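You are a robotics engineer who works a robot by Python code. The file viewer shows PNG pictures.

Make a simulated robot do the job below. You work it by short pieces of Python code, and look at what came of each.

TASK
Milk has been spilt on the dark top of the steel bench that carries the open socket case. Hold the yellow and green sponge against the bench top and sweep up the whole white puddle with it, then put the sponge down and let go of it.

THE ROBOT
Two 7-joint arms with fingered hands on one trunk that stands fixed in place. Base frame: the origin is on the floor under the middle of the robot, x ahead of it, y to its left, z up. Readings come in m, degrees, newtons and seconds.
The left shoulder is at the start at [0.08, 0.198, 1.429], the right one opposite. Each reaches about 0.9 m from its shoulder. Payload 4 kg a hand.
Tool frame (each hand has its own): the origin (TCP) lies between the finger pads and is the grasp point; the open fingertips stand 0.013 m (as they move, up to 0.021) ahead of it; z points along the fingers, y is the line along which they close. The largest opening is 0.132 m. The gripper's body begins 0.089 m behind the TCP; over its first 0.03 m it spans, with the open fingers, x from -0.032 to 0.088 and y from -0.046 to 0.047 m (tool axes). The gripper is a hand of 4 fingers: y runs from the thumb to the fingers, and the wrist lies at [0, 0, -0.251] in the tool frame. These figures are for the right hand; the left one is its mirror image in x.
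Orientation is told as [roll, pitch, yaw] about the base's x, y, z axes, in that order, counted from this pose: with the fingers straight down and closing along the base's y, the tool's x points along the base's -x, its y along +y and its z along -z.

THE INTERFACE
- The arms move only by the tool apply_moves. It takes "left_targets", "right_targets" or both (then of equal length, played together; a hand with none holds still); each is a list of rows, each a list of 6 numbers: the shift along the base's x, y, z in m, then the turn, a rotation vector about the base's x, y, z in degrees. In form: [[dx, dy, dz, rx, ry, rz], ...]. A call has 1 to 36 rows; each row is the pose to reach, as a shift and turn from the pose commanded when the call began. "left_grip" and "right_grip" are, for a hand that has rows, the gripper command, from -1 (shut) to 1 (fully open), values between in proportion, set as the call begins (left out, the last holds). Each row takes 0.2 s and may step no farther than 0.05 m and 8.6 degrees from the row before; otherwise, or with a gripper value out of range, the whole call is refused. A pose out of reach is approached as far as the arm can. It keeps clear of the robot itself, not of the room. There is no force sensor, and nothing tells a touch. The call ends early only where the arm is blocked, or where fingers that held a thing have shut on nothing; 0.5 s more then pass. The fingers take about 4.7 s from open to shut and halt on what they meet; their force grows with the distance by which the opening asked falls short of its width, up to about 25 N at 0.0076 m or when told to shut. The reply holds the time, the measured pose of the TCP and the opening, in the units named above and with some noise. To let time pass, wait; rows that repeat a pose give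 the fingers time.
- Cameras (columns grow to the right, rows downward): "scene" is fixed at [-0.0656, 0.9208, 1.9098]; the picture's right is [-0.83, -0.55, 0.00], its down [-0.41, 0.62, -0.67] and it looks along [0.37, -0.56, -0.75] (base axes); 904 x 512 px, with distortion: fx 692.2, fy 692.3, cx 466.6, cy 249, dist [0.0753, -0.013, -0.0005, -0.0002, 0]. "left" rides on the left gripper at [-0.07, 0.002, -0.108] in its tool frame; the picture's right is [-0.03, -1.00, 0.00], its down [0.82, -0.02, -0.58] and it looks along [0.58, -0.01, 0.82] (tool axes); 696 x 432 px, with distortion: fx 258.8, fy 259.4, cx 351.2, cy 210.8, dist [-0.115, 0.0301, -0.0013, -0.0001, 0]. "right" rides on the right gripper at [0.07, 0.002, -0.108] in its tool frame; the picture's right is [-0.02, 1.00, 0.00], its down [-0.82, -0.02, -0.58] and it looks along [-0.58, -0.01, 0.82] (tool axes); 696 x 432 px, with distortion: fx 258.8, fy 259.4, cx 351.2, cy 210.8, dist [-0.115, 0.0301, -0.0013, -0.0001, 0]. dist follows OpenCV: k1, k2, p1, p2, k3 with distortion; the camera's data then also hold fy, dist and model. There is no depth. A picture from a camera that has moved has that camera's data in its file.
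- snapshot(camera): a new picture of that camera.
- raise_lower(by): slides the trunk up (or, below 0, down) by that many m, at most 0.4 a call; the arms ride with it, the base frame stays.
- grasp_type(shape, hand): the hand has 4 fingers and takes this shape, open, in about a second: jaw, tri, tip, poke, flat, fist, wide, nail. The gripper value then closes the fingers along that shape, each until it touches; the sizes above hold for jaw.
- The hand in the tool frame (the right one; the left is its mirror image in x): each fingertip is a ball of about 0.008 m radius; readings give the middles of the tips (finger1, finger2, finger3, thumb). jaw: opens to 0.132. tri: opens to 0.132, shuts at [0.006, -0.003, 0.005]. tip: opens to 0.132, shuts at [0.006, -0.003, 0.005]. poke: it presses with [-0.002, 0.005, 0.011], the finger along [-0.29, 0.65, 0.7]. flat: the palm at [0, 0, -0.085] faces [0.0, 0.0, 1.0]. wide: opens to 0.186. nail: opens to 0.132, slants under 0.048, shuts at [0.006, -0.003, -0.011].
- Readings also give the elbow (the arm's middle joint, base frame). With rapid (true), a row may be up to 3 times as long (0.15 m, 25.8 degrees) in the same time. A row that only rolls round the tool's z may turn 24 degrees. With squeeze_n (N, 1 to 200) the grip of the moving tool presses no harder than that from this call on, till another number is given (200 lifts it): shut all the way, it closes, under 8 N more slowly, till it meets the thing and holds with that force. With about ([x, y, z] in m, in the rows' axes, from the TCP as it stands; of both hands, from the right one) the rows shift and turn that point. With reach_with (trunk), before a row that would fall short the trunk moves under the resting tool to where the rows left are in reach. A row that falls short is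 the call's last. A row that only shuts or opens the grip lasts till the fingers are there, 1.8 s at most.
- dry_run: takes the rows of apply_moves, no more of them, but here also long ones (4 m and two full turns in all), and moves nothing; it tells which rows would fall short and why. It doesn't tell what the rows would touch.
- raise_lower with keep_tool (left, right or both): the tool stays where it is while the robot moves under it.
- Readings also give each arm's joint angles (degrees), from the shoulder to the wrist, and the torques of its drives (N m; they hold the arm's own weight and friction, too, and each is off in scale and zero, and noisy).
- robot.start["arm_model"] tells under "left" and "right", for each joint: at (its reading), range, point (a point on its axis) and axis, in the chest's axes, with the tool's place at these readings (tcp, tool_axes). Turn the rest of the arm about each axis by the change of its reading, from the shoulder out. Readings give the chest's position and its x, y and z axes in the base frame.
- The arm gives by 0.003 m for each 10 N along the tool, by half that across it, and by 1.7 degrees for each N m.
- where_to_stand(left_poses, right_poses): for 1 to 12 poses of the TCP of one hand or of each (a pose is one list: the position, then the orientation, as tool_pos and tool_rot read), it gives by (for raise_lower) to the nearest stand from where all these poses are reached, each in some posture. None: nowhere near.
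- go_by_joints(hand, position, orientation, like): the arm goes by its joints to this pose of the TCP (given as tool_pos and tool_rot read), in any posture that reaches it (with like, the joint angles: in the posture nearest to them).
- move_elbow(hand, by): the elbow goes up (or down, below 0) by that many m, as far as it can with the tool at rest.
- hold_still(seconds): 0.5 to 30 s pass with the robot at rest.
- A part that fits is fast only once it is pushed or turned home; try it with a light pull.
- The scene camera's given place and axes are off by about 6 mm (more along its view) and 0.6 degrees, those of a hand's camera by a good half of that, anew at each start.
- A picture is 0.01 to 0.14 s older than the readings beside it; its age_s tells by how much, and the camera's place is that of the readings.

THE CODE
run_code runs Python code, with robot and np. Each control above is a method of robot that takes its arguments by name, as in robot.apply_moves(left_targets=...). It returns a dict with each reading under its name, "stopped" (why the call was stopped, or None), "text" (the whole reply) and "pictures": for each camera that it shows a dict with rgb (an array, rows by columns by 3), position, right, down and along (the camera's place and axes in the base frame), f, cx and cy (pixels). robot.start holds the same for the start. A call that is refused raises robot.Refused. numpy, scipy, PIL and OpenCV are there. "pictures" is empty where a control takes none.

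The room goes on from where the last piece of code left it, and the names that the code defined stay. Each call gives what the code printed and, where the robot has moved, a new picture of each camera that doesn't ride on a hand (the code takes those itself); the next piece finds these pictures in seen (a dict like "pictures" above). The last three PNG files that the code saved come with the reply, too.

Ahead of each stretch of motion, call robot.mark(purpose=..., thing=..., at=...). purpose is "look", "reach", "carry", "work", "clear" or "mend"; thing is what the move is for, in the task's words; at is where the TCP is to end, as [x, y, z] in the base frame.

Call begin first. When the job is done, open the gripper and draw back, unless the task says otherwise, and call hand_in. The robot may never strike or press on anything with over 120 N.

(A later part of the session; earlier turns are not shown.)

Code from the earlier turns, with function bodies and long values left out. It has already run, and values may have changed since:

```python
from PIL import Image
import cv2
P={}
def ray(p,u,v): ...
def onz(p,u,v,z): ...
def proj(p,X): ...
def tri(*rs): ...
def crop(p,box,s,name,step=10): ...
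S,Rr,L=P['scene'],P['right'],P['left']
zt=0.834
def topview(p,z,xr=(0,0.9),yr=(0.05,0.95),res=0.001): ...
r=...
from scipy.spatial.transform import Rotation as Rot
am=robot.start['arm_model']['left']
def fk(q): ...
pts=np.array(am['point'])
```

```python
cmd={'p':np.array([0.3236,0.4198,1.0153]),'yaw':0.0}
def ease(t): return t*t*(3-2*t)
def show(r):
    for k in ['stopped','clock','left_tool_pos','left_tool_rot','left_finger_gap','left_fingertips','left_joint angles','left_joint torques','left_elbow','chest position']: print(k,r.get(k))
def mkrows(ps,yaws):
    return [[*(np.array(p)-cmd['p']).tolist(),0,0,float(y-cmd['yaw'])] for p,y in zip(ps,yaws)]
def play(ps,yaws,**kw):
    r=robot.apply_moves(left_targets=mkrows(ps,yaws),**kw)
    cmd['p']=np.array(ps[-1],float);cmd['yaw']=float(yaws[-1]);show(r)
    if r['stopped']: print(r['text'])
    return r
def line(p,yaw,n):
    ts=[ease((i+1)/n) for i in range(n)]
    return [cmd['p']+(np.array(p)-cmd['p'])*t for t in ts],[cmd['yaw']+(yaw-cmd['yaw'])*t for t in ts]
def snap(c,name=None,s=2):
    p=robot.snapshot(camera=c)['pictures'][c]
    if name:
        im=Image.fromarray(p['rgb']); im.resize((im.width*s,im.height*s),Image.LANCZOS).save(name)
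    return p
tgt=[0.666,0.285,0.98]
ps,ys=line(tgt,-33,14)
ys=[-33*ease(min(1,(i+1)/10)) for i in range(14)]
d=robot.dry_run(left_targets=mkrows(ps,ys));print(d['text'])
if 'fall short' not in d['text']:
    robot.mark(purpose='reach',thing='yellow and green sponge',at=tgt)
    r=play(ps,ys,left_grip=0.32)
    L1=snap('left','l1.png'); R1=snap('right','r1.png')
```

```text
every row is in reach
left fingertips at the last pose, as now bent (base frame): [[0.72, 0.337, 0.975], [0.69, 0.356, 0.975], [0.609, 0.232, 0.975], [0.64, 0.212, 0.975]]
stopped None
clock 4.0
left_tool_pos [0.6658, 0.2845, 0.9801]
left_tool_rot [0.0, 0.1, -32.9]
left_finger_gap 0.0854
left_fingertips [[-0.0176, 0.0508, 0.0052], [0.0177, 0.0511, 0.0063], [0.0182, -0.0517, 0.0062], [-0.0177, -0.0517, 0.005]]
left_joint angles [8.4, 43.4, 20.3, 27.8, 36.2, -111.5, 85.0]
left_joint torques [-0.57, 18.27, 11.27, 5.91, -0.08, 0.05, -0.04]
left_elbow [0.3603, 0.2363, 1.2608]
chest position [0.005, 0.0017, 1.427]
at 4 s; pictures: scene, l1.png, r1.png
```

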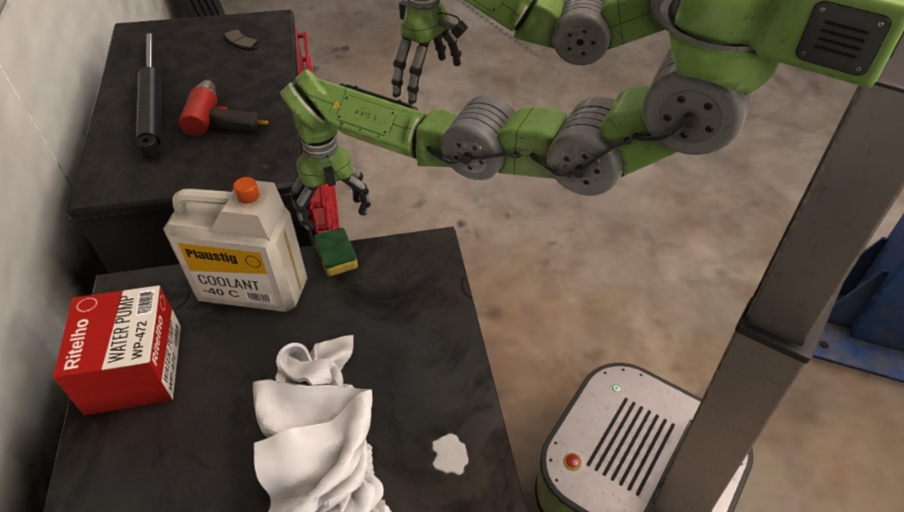

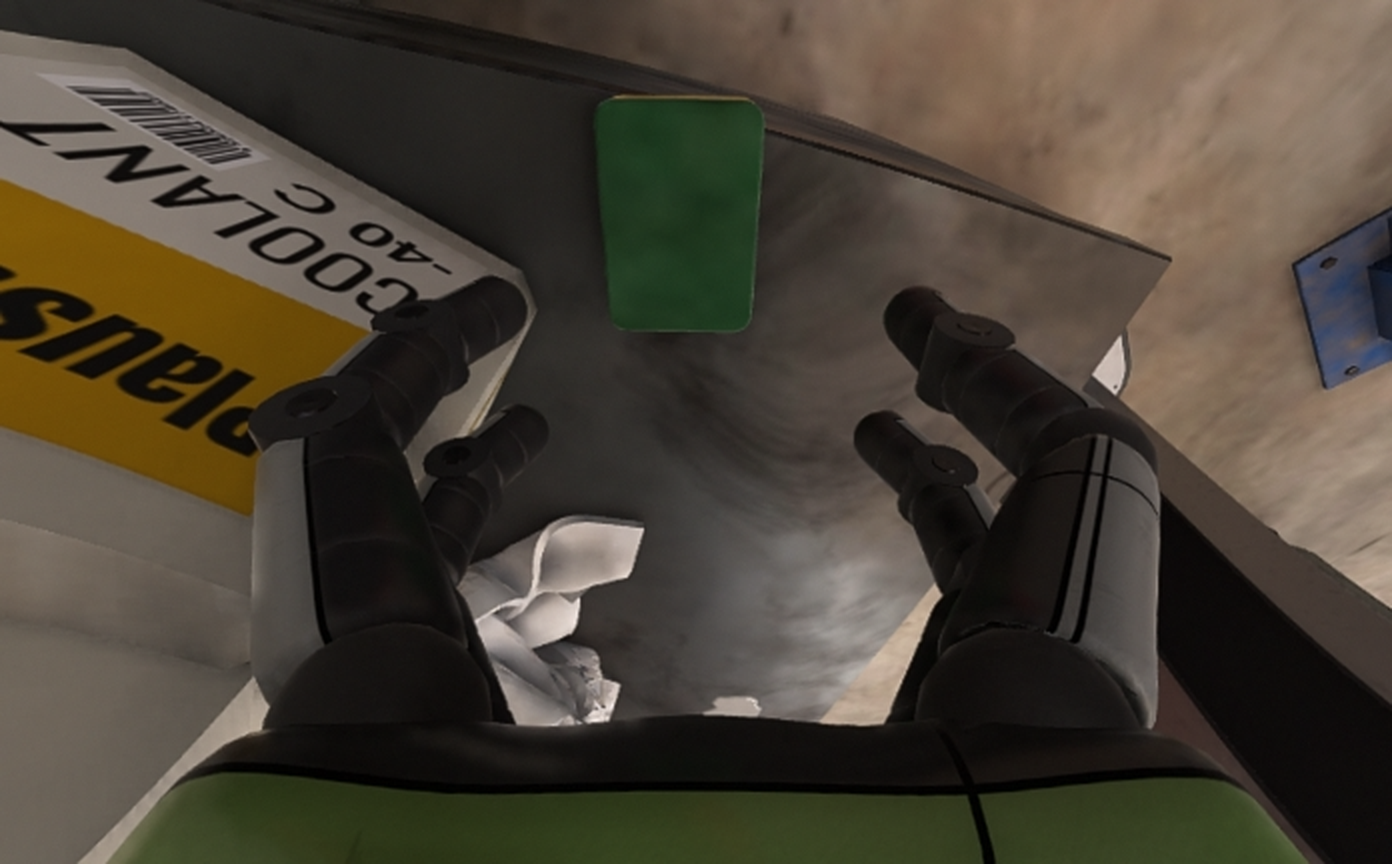

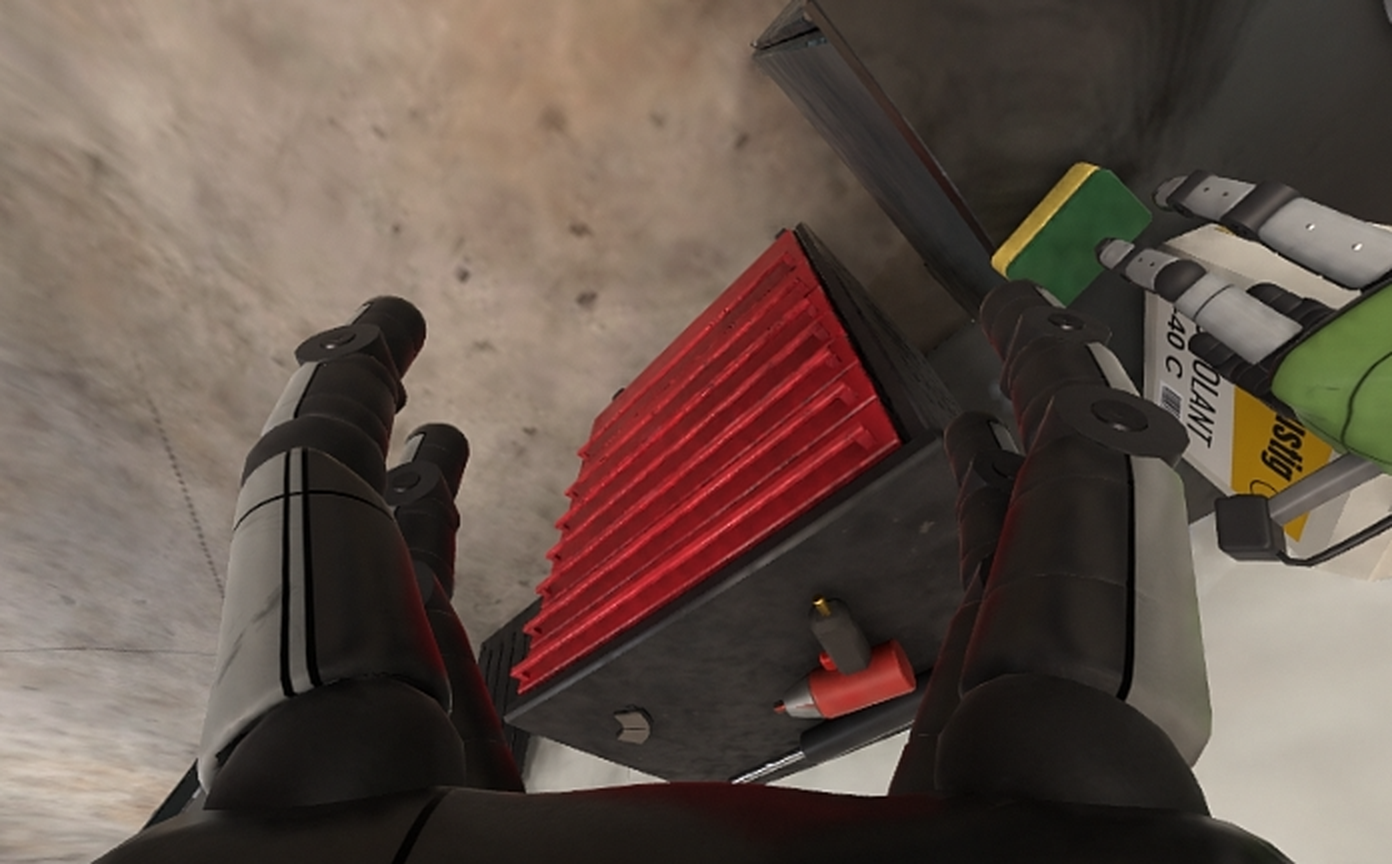

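```python
S1=seen['scene']
crop(L1,(280,35,400,180),7,'a.png')
pts={'A':((313,234.5),None,(297.5,50)),'B':((343,226.5),(504,134.5),(383,49.5)),'C':((356.5,256.5),(552.5,83),(374.5,166)),'D':((325,265.5),(576.5,108),(305.5,164.5))}
C4=[]
for n,(a,b,c) in pts.items():
    rs=[ray(S,*a),ray(L1,*c)]+([ray(Rr,*b)] if b else [])
    X,e=tri(*rs);C4.append(X);print(n,X,np.round(e,4), tri(*rs[1:]) if b else '', onz(L1,*c,0.872))
print(np.mean(C4,0))
print('bench corner',tri(ray(S1,454.5,227),ray(L1,585.5,130)))
u=np.array([np.cos(np.radians(-33)),np.sin(np.radians(-33)),0]);v=np.array([-u[1],u[0],0])
c0=np.array([0.6658,0.2845,0.98])
for px in [(268,154),(262,136)]:
    X=onz(L1,*px,0.84);print('jug',X,(X-c0)@u,(X-c0)@v)
print('jug tri',tri(ray(L1,268,154),ray(Rr,580,122),ray(S,306.5,278)), tri(ray(L1,262,136),ray(Rr,571.5,132.5),ray(S,306.5,278)))
for px in [(125,210),(155,201),(186,160),(580,225)]:
    o,d=ray(L1,*px); X=o+d*((0.028-(o-c0)@u)/(d@u)); print('knuckle',(X-c0)@v,X[2]-c0[2])
```

```text
A [0.7367 0.2857 0.8641] [0.0039 0.0039]  [0.7391 0.287  0.872 ]
B [0.6984 0.2359 0.8677] [0.004  0.008  0.0066] (array([0.7001, 0.2369, 0.8692]), [np.float64(0.007052213242729289), np.float64(0.00705221324272911)]) [0.7063 0.2333 0.872 ]
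C [0.6201 0.2864 0.8693] [0.0035 0.005  0.0047] (array([0.6214, 0.2882, 0.8686]), [np.float64(0.004465016040694931), np.float64(0.004465016040694912)]) [0.6267 0.2844 0.872 ]
D [0.655  0.3393 0.8702] [0.003  0.0054 0.0046] (array([0.6556, 0.3444, 0.8641]), [np.float64(0.004298250781149886), np.float64(0.004298250781149946)]) [0.6611 0.3375 0.872 ]
[0.6775 0.2868 0.8678]
bench corner (array([0.525 , 0.0714, 0.8248]), [np.float64(0.002808052770059437), np.float64(0.002808052770059563)])
jug [0.6818 0.3766 0.84  ] -0.03673925851136571 0.08598335657664105
jug [0.6997 0.3689 0.84  ] -0.017541042097580332 0.08929082532317525
jug tri (array([0.679 , 0.3722, 0.851 ]), [np.float64(0.004735827223615096), np.float64(0.0038548957540035385), np.float64(0.003947716506522659)]) (array([0.6936, 0.3683, 0.8427]), [np.float64(0.006402424512305495), np.float64(0.007608308965058864), np.float64(0.011317120100610374)])
knuckle 0.06857238087697168 0.051306565006978166
knuckle 0.06209189117129752 0.046255660645804
knuckle 0.06795906760453035 0.016614660214018473
knuckle -0.06588509957459082 0.05404283752116679
at 4 s; pictures: a.png
```

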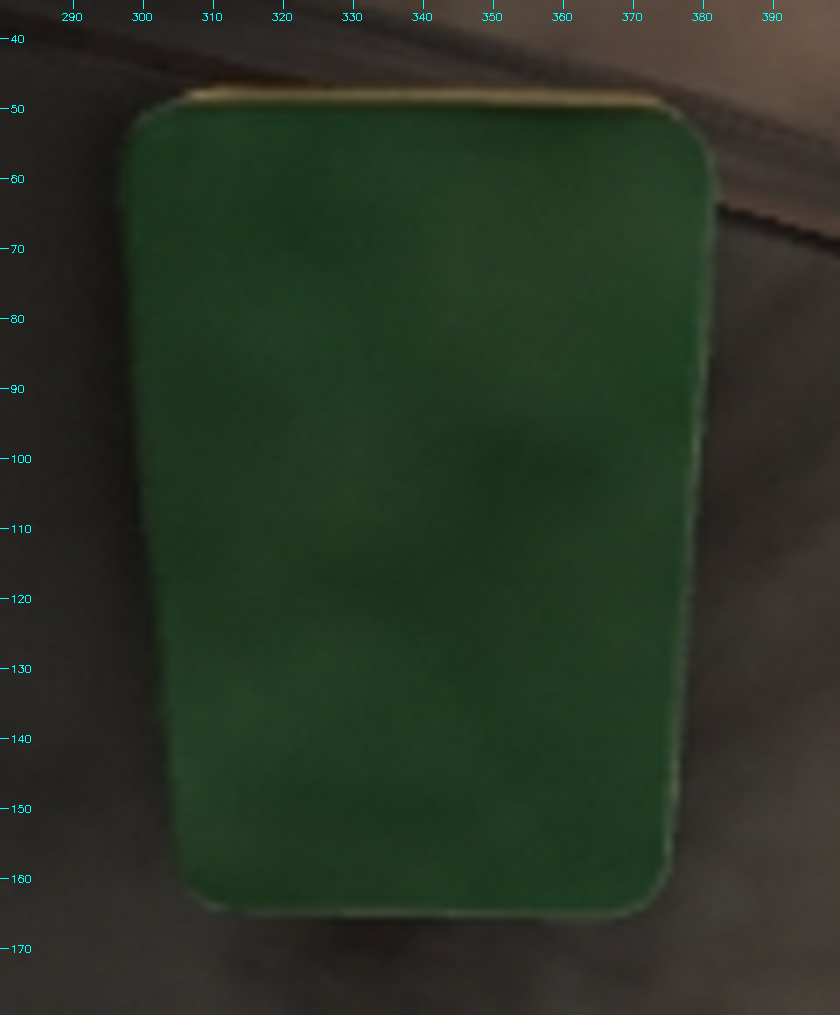

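```python
def toolR(rot):
    return Rot.from_euler('xyz',rot,degrees=True).as_matrix()@np.diag([-1,1,-1])
def tipsW(r,h='left'):
    return np.array(r[h+'_tool_pos'])+np.array(r[h+'_fingertips'])@toolR(r[h+'_tool_rot']).T
def overlay(p,tips,box,s,name):
    x0,y0,x1,y1=box
    im=cv2.resize(p['rgb'][y0:y1,x0:x1],None,fx=s,fy=s,interpolation=cv2.INTER_CUBIC)
    im=(255*(im/255.)**0.6).astype(np.uint8)
    for t in tips:
        d=t-p['position'];d/=np.linalg.norm(d);a=np.cross(d,[0,1,0]);a/=np.linalg.norm(a);b=np.cross(d,a)
        c=proj(p,[t+0.008*(a*np.cos(k)+b*np.sin(k)) for k in np.linspace(0,6.28,30)])
        for q in c: cv2.circle(im,(int((q[0]-x0+.5)*s),int((q[1]-y0+.5)*s)),1,(0,255,255),-1)
    Image.fromarray(im).save(name)
r1=r
overlay(L1,tipsW(r1),(200,120,500,250),5,'a.png')
overlay(R1,np.vstack([tipsW(r1,'right'),tipsW(r1)]),(150,70,620,260),3,'b.png')
overlay(S,np.vstack([tipsW(robot.start,'right'),tipsW(robot.start)]),(370,30,500,390),3,'c.png')
robot.mark(purpose='reach',thing='yellow and green sponge',at=[0.676,0.287,0.86])
r=robot.raise_lower(by=-0.2,keep_tool='left');show(r);print(r['right_tool_pos'])
L2=snap('left');R2=snap('right');r2=r
```

```text
stopped None
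clock 7.5
left_tool_pos [0.6653, 0.2844, 0.9805]
left_tool_rot [0.0, 0.0, -33.0]
left_finger_gap 0.0854
left_fingertips [[-0.0176, 0.0508, 0.0052], [0.0177, 0.0511, 0.0063], [0.0182, -0.0517, 0.0062], [-0.0177, -0.0517, 0.005]]
left_joint angles [8.4, 47.0, 45.5, 18.7, 57.1, -144.3, 105.8]
left_joint torques [-0.65, 18.44, 11.23, 6.53, -0.13, 0.07, 0.0]
left_elbow [0.367, 0.2425, 1.158]
chest position [0.0037, 0.0031, 1.2285]
[0.6374, 0.0077, 0.9363]
at 7 s; pictures: scene, a.png, b.png, c.png
```

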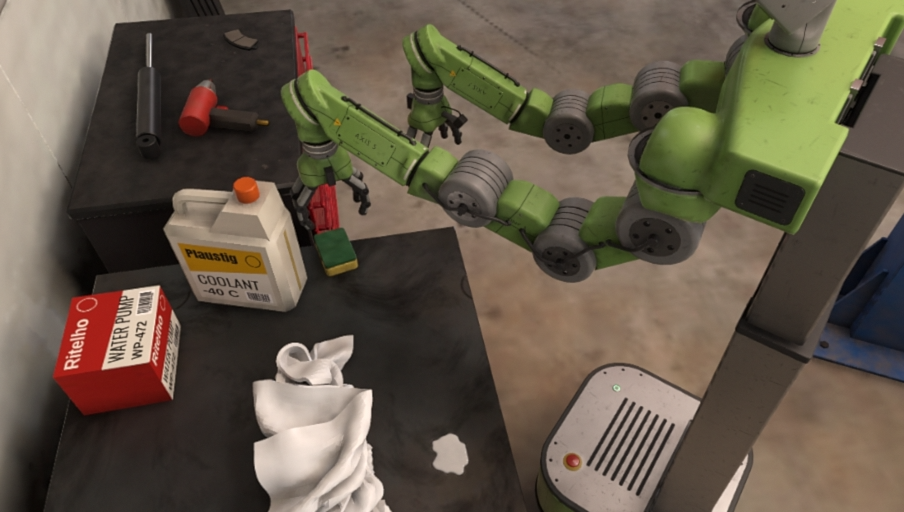

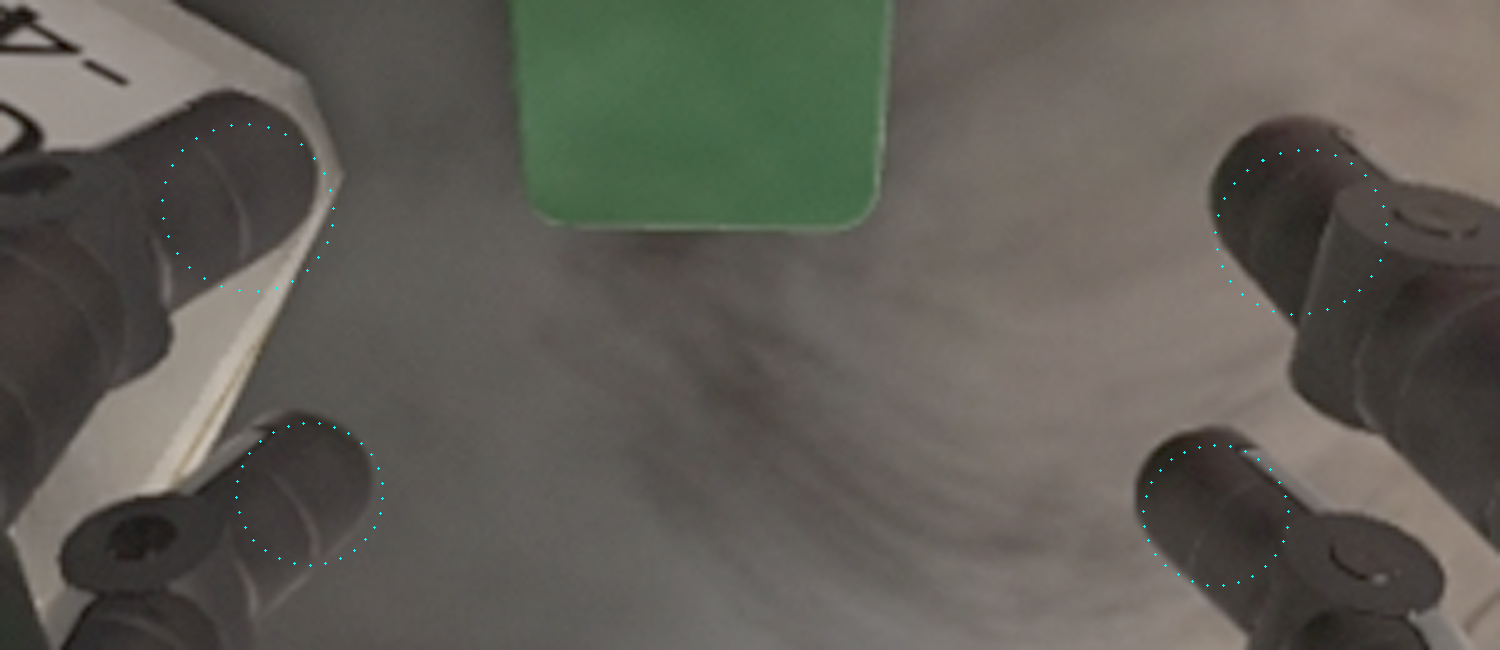

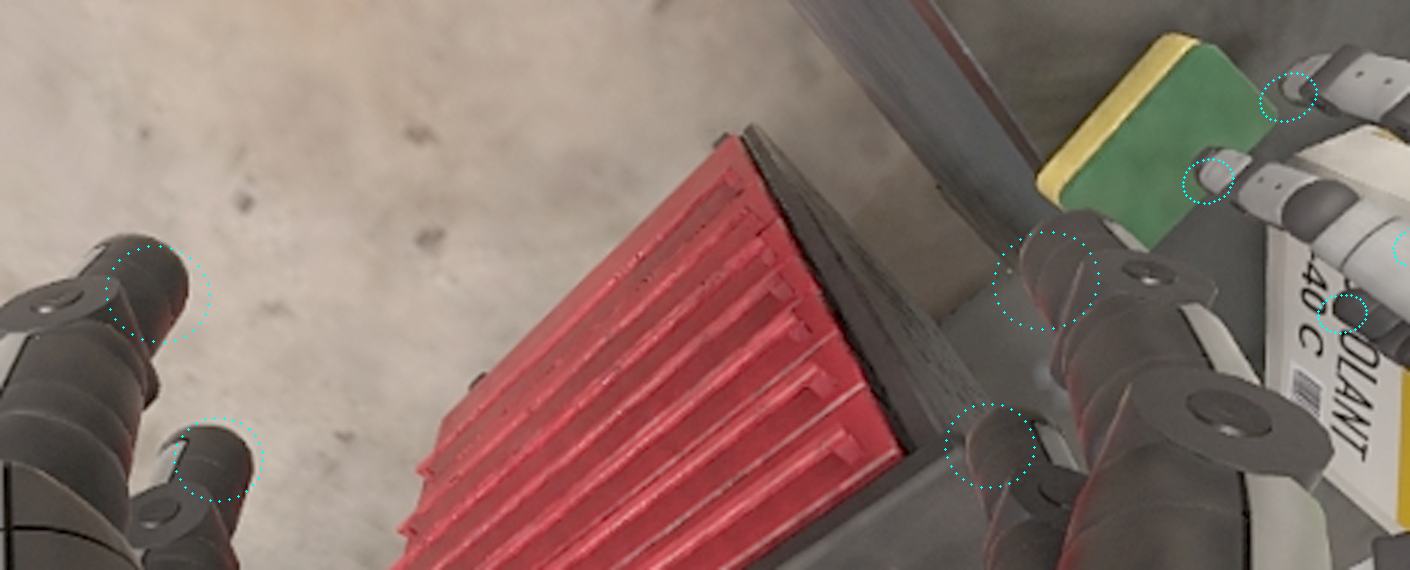

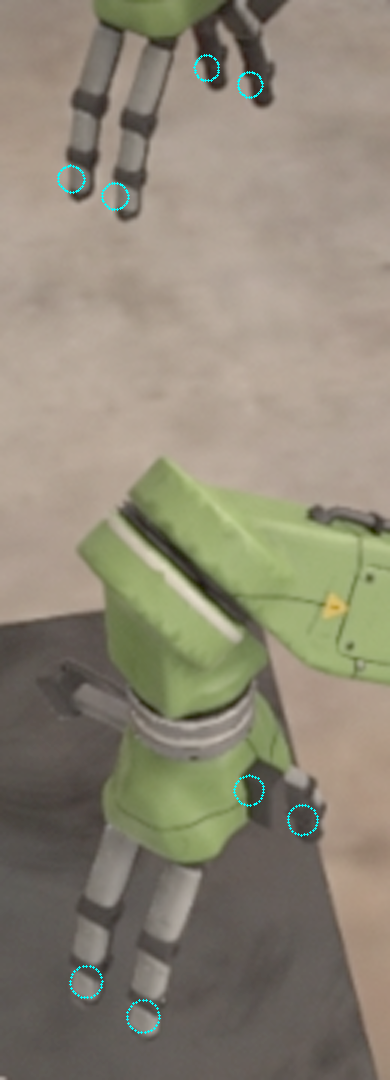

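```python
S2=seen['scene']
def gam(p,g=0.6):
    q=dict(p);q['rgb']=(255*(p['rgb']/255.)**g).astype(np.uint8);return q
Image.fromarray(gam(R2)['rgb']).resize((1392,864),Image.LANCZOS).save('a.png')
overlay(S2,tipsW(r2),(280,170,400,290),8,'b.png')
a=crop(L,(240,140,315,210),8,'t.png');b=crop(S,(425,428,481,480),11,'t.png')
h=max(a.shape[0],b.shape[0]);im=np.zeros((h,a.shape[1]+b.shape[1],3),np.uint8);im[:a.shape[0],:a.shape[1]]=a;im[:b.shape[0],a.shape[1]:]=b
import os;os.remove('t.png')
Image.fromarray(im).save('c.png')
```

```text
at 7 s; pictures: a.png, b.png, c.png
```

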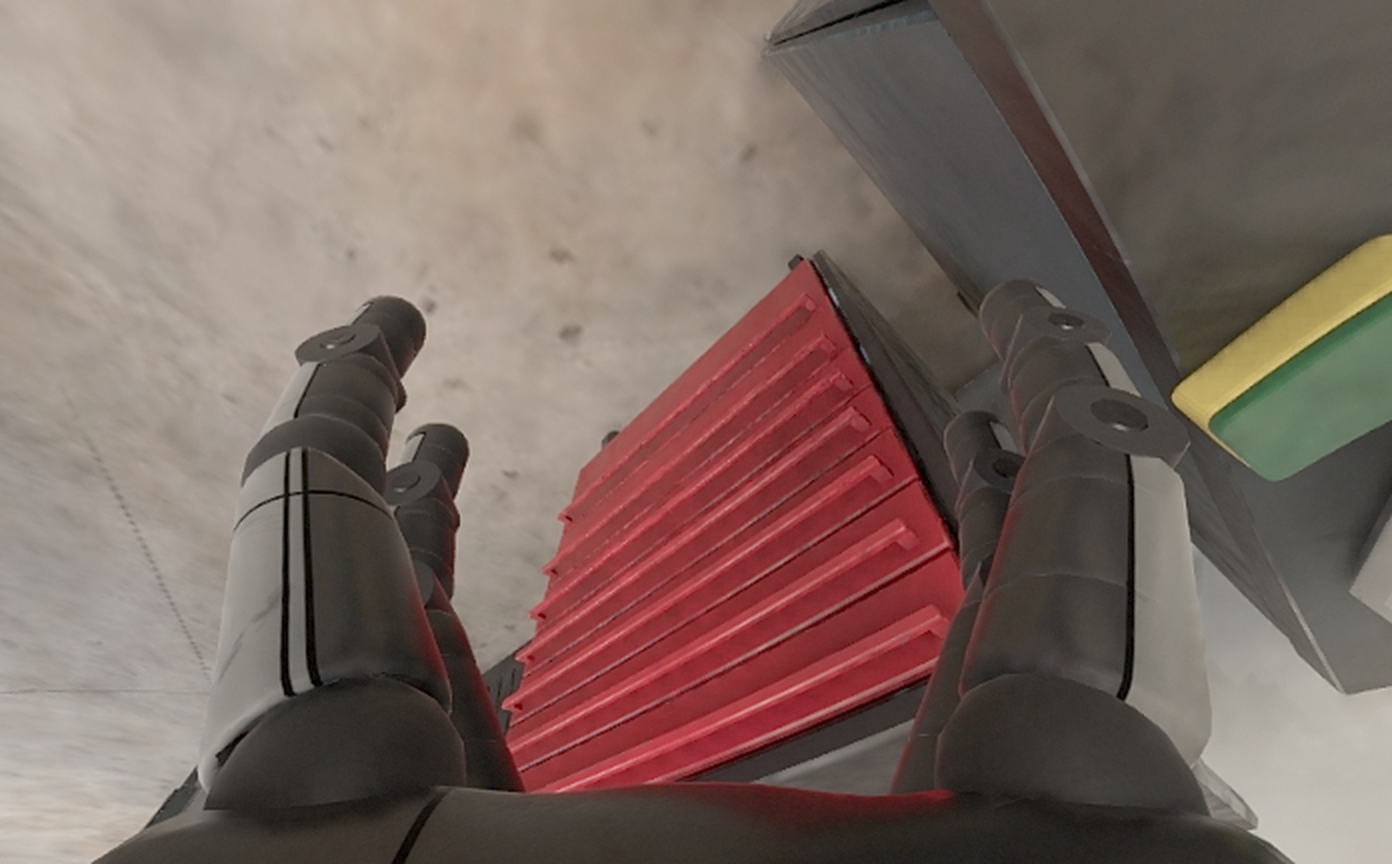

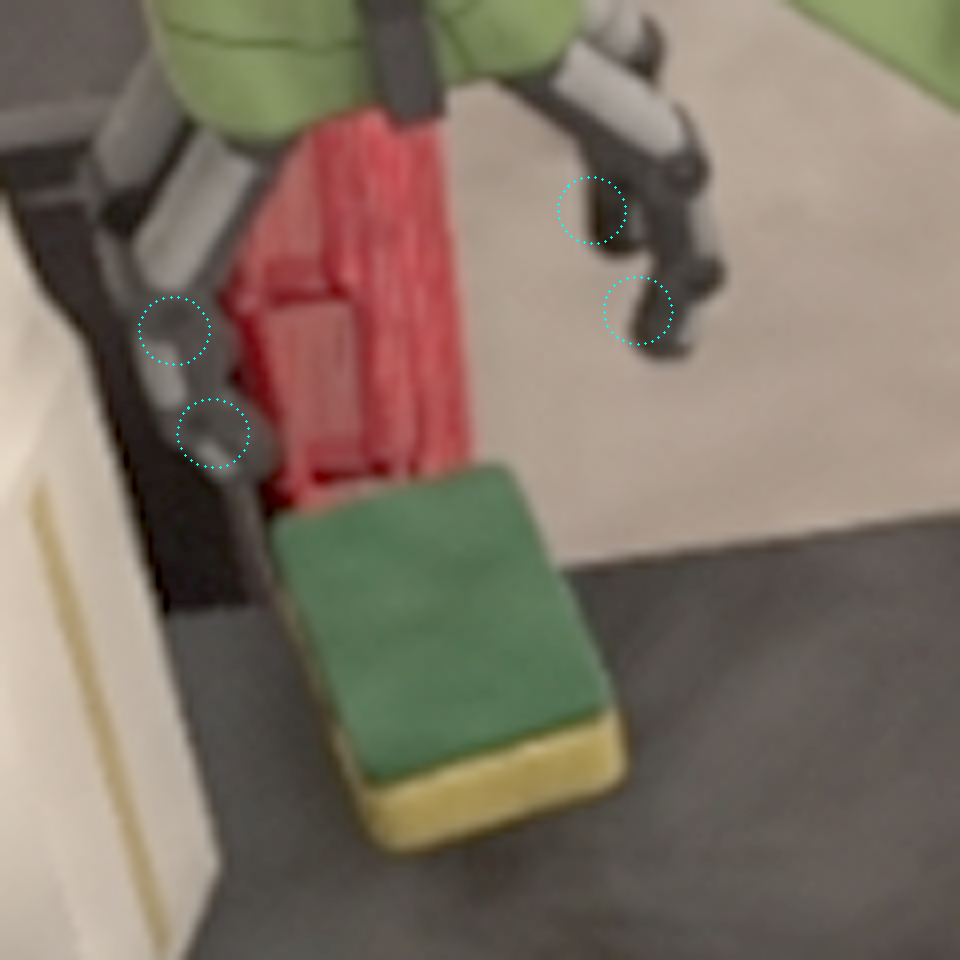

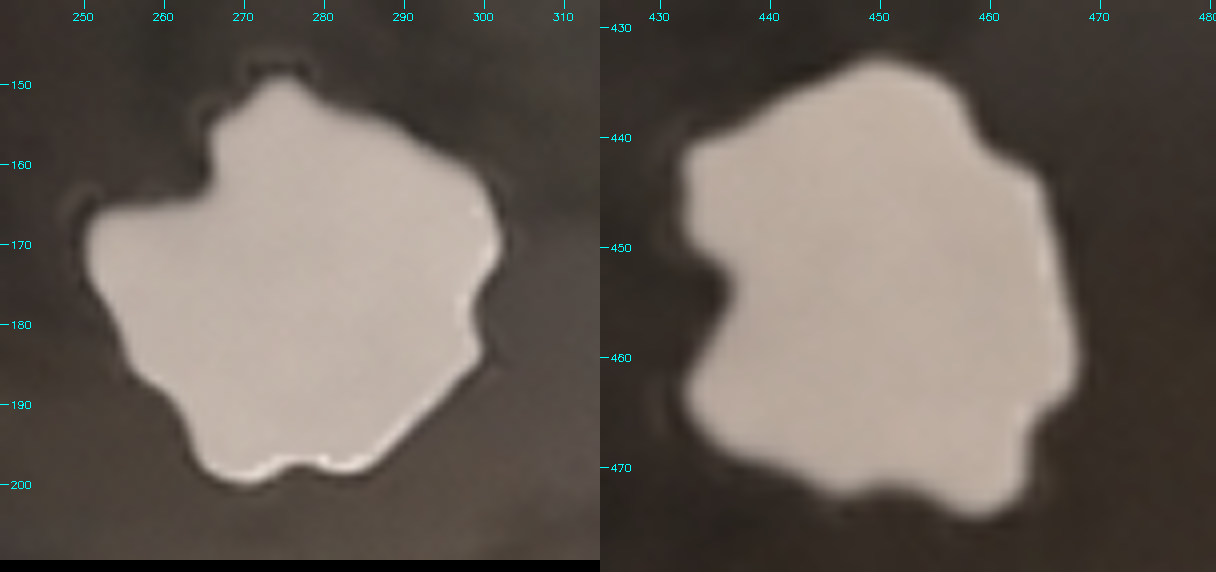

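```python
from scipy.optimize import least_squares
def corr(p,e):
    M=np.stack([p['right'],p['down'],p['along']],1)
    M2=M@Rot.from_rotvec(e[3:6]).as_matrix()
    q=dict(p);q['position']=p['position']+M@e[:3];q['right'],q['down'],q['along']=M2.T;return q
def spc(x):
    cx,cy,yaw,l,w,h,zb=x[18:25]
    u=np.array([np.cos(yaw),np.sin(yaw),0]);v=np.array([-u[1],u[0],0]);c=np.array([cx,cy,zb])
    D={}
    for n,(a,b) in dict(A=(1,1),B=(1,-1),C=(-1,-1),D=(-1,1)).items():
        D[n+'b']=c+a*u*l/2+b*v*w/2; D[n]=c+a*u*(l/2-.001)+b*v*(w/2-.001)+[0,0,h]
    D['bc']=np.array([x[25],x[26],zb]);D['pud']=np.array([x[27],x[28],zb+0.001]);D['notch']=np.array([x[29],x[30],zb+0.001]);D['bc2']=np.array([x[31],x[32],zb])
    return D
obs=[]
for n,(a,b,c) in pts.items():
    obs.append((0,S,n,a,0.8));obs.append((1,L1,n,c,0.8))
    if b: obs.append((2,Rr,n,b,1.2))
obs+=[(0,S,'Cb',(358.5,267),1),(0,S,'Db',(327.5,276.5),1),(2,Rr,'Cb',(538.5,79),1.2),(2,Rr,'Bb',(493.5,130.5),1.2),
 (2,R2,'Bb',(583.5,197.5),1.5),(2,R2,'B',(607,212),2),(2,R2,'A',(638,242),1.5),
 (0,S,'bc',(454.5,227),0.8),(1,L1,'bc',(585.5,130),1),(0,S,'pud',(450,454),0.5),(1,L,'pud',(277.4,176.2),0.7),(1,L1,'pud',(367,353),2),
 (0,S,'notch',(436.7,452.6),0.7),(1,L,'notch',(265.6,164),0.8),(0,S,'bc2',(96,275.5),1.5),(2,R2,'bc2',(672.5,347),1.5)]
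t1=tipsW(r1)
for t,px in zip(t1,[(238,172),(300,483),(1207,497),(1296,198)]): obs.append((1,L1,t,(200+px[0]/5-.5,120+px[1]/5-.5),2))
t2=tipsW(r2)
for t,px in zip(t2[1:],[(243,447),(664,327),(617,224)]): obs.append((0,S,t,(280+px[0]/8-.5,170+px[1]/8-.5),0.8))
for t,px in zip(np.vstack([tipsW(robot.start,'right'),tipsW(robot.start)[:2]]),[(127,209),(80,188),(214,78),(261,95),(86,990),(143,1024)]): obs.append((0,S,t,(370+px[0]/3-.5,30+px[1]/3-.5),1))
for t,px in zip(t1[2:],[(1300,88),(1217,171)]): obs.append((2,R1,t,(150+px[0]/3-.5,70+px[1]/3-.5),2))
def res(x):
    D=spc(x);out=[]
    for ci,p,n,px,s in obs:
        X=D[n] if isinstance(n,str) else n
        out+=list((proj(corr(p,x[6*ci:6*ci+6]),X)[0]-px)/s)
    sg=np.array([.005,.005,.008,.008,.008,.008])
    out+=list(x[:6]/sg)+list(x[6:12]/sg/.55)+list(x[12:18]/sg/.55)
    return np.array(out)
x0=np.r_[np.zeros(18),0.677,0.287,np.radians(-33),.095,.064,.032,.836,.525,.07,.238,.512,.255,.525,1.0,0.55]
f=least_squares(res,x0,loss='soft_l1',x_scale=0.01);X=f.x
sd=np.sqrt(np.diag(np.linalg.inv(f.jac.T@f.jac)))
print(X[:18].reshape(3,6));print(X[18:],np.degrees(X[20]));print(sd[18:]);print(np.round(res(X),1))
```

```text
[[ 0.0061 -0.0009 -0.0037  0.0037 -0.0074 -0.0084]
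 [ 0.0007  0.0022  0.0018 -0.0047  0.0002  0.0044]
 [-0.0013  0.0009  0.0048 -0.0037 -0.0008  0.0006]]
[ 0.6794  0.2866 -0.5729  0.095   0.065   0.0319  0.8405  0.5292  0.0796
  0.2377  0.5099  0.2556  0.5213  1.0371  0.5879] -32.827401333881646
[0.0008 0.0007 0.0067 0.0008 0.0007 0.0013 0.0016 0.0021 0.002  0.0013
 0.0011 0.0017 0.0013 0.0035 0.0029]
[ 0.1 -0.2 -0.4 -0.2 -0.1 -1.  -0.2  2.2 -0.8  2.3 -0.5  0.2  0.  -0.5
 -0.1  0.2  0.4  0.7  0.5  0.   0.3  0.8  0.1  0.2 -0.2  0.4  0.3 -0.4
 -0.6  0.  -1.5 -1.5  0.3  1.  -0.2 -1.  -0.8 -2.2  0.2  0.8 -0.  -0.5
 -0.3  0.3 -0.2  1.3  0.5  1.2  0.3 -1.1  0.  -0.7  0.3  0.1 -0.5  0.7
 -0.1 -1.2  0.7 -0.9  0.3  0.  -1.1  0.2 -0.6  0.3 -0.2  0.8 -0.4 -0.9
  0.8  0.2  1.5  0.3  0.1  0.3  0.6 -0.5  0.4 -0.1  0.8 -0.3  0.8  0.2
  1.2 -0.2 -0.5  0.5 -0.9 -1.1  0.3  0.8  0.4 -1.1  0.   1.  -0.5  0.3
  1.1 -0.8 -0.2  0.1]
at 7 s; pictures: none, as the robot has not moved
```

```python
eS,eL,eR=X[:6],X[6:12],X[12:18]
cmd['p']=np.array([0.6655,0.2846,0.9803])
tgt=np.array([0.679,0.2862,0.862]);n=8
ps=[]
for i in range(n):
    a=ease(min(1,(i+1)/5));b=ease((i+1)/n)
    ps.append(cmd['p']+(tgt-cmd['p'])*[a,a,b])
ys=[-33]*n
d=robot.dry_run(left_targets=mkrows(ps,ys));print(d['text'])
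if 'fall short' not in d['text']:
    robot.mark(purpose='reach',thing='yellow and green sponge',at=tgt.tolist())
    r=play(ps,ys);r3=r
    L3=snap('left','l1.png'); R3=snap('right','r1.png')
```

```text
every row is in reach
left fingertips at the last pose, as now bent (base frame): [[0.721, 0.319, 0.855], [0.691, 0.338, 0.855], [0.636, 0.253, 0.855], [0.666, 0.233, 0.856]]
stopped None
clock 9.3
left_tool_pos [0.6788, 0.2856, 0.86]
left_tool_rot [-0.1, 0.1, -33.0]
left_finger_gap 0.0854
left_fingertips [[-0.0176, 0.0508, 0.0052], [0.0177, 0.0511, 0.0063], [0.0182, -0.0517, 0.0062], [-0.0177, -0.0517, 0.005]]
left_joint angles [8.3, 47.7, 25.6, 25.9, 42.6, -123.0, 91.4]
left_joint torques [-0.76, 18.96, 12.4, 6.67, -0.04, -0.01, 0.04]
left_elbow [0.3727, 0.238, 1.1032]
chest position [0.0037, 0.0031, 1.2285]
at 9 s; pictures: scene, l1.png, r1.png
```

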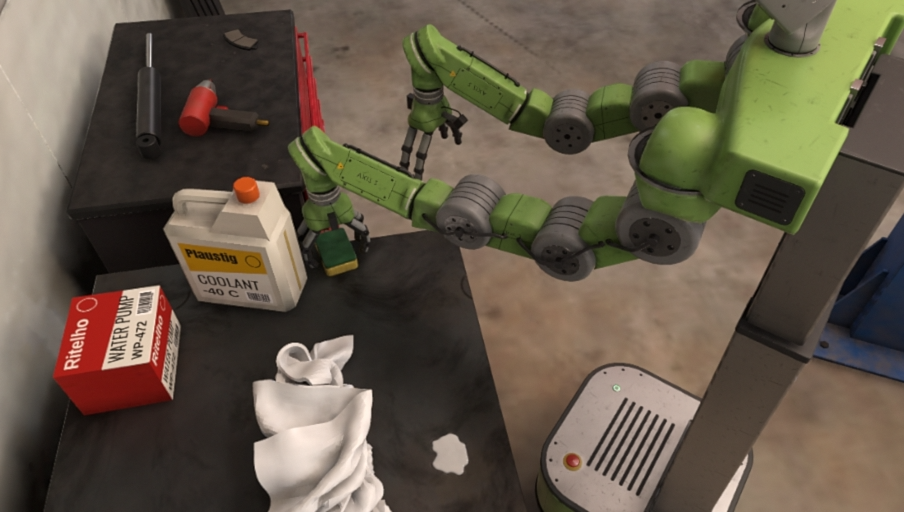

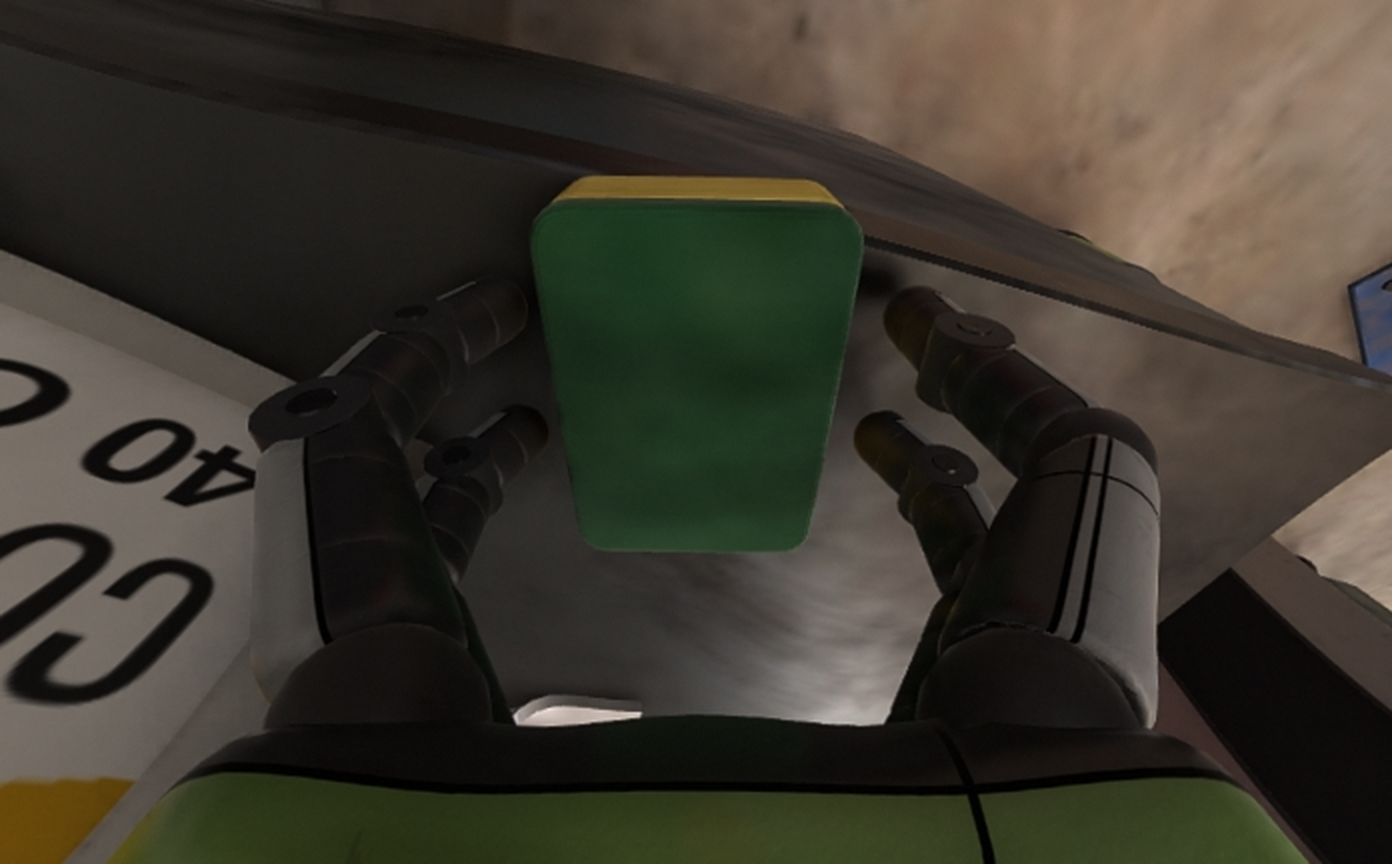

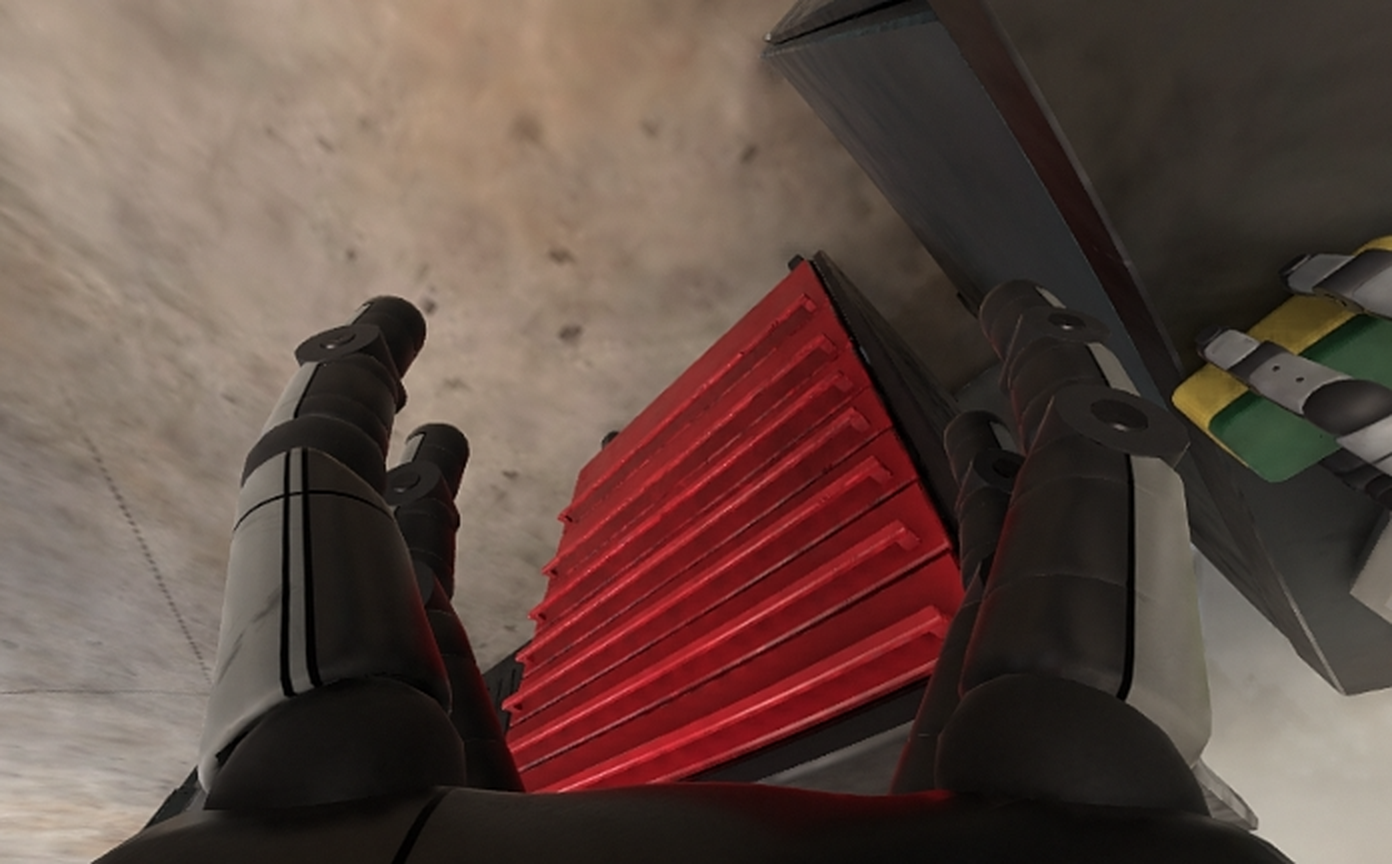

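```python
def spover(p,D,box,s,name):
    x0,y0,x1,y1=box
    im=crop(gam(p),box,s,name)
    for a,b in [('A','B'),('B','C'),('C','D'),('D','A'),('Ab','Bb'),('A','Ab'),('B','Bb')]:
        for q in proj(p,np.linspace(D[a],D[b],25)): cv2.circle(im,(int((q[0]-x0+.5)*s),int((q[1]-y0+.5)*s)),1,(255,0,255),-1)
    Image.fromarray(im).save(name)
spover(corr(L3,eL),spc(X),(240,70,460,290),5,'a.png')
rr=robot.snapshot(camera='left');print(rr['text'])
```

```text
taken
at 9 s; pictures: a.png
```

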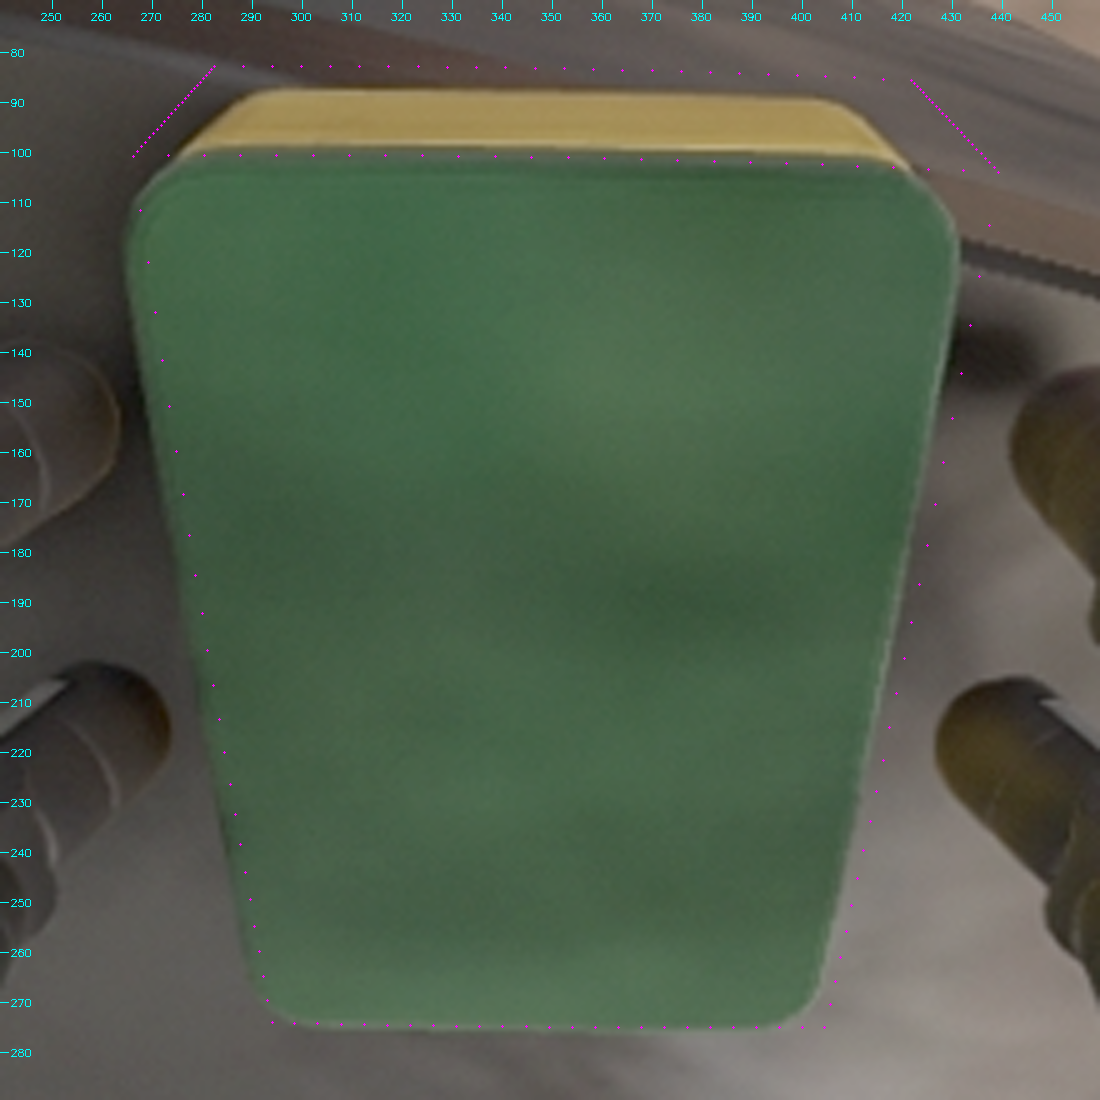

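```python
tgt=cmd['p']+[0.0005,0.001,0.002]
robot.mark(purpose='reach',thing='yellow and green sponge',at=tgt.tolist())
r=play([tgt],[-33],left_grip=-1,squeeze_n=20);r4=r
L4=snap('left','l1.png'); R4=snap('right','r1.png')
```

```text
stopped None
clock 10.0
left_tool_pos [0.6796, 0.2863, 0.8633]
left_tool_rot [0.0, 0.0, -33.0]
left_finger_gap 0.0792
left_fingertips [[-0.0186, 0.046, 0.0064], [0.0183, 0.046, 0.0058], [0.0178, -0.0459, 0.006], [-0.018, -0.0452, 0.0047]]
left_joint angles [8.4, 47.4, 26.3, 26.0, 42.9, -123.5, 91.6]
left_joint torques [-0.16, 19.58, 11.81, 5.85, 0.02, -0.04, 0.04]
left_elbow [0.3708, 0.2412, 1.1028]
chest position [0.0036, 0.0031, 1.2285]
at 10 s; pictures: scene, l1.png, r1.png
```

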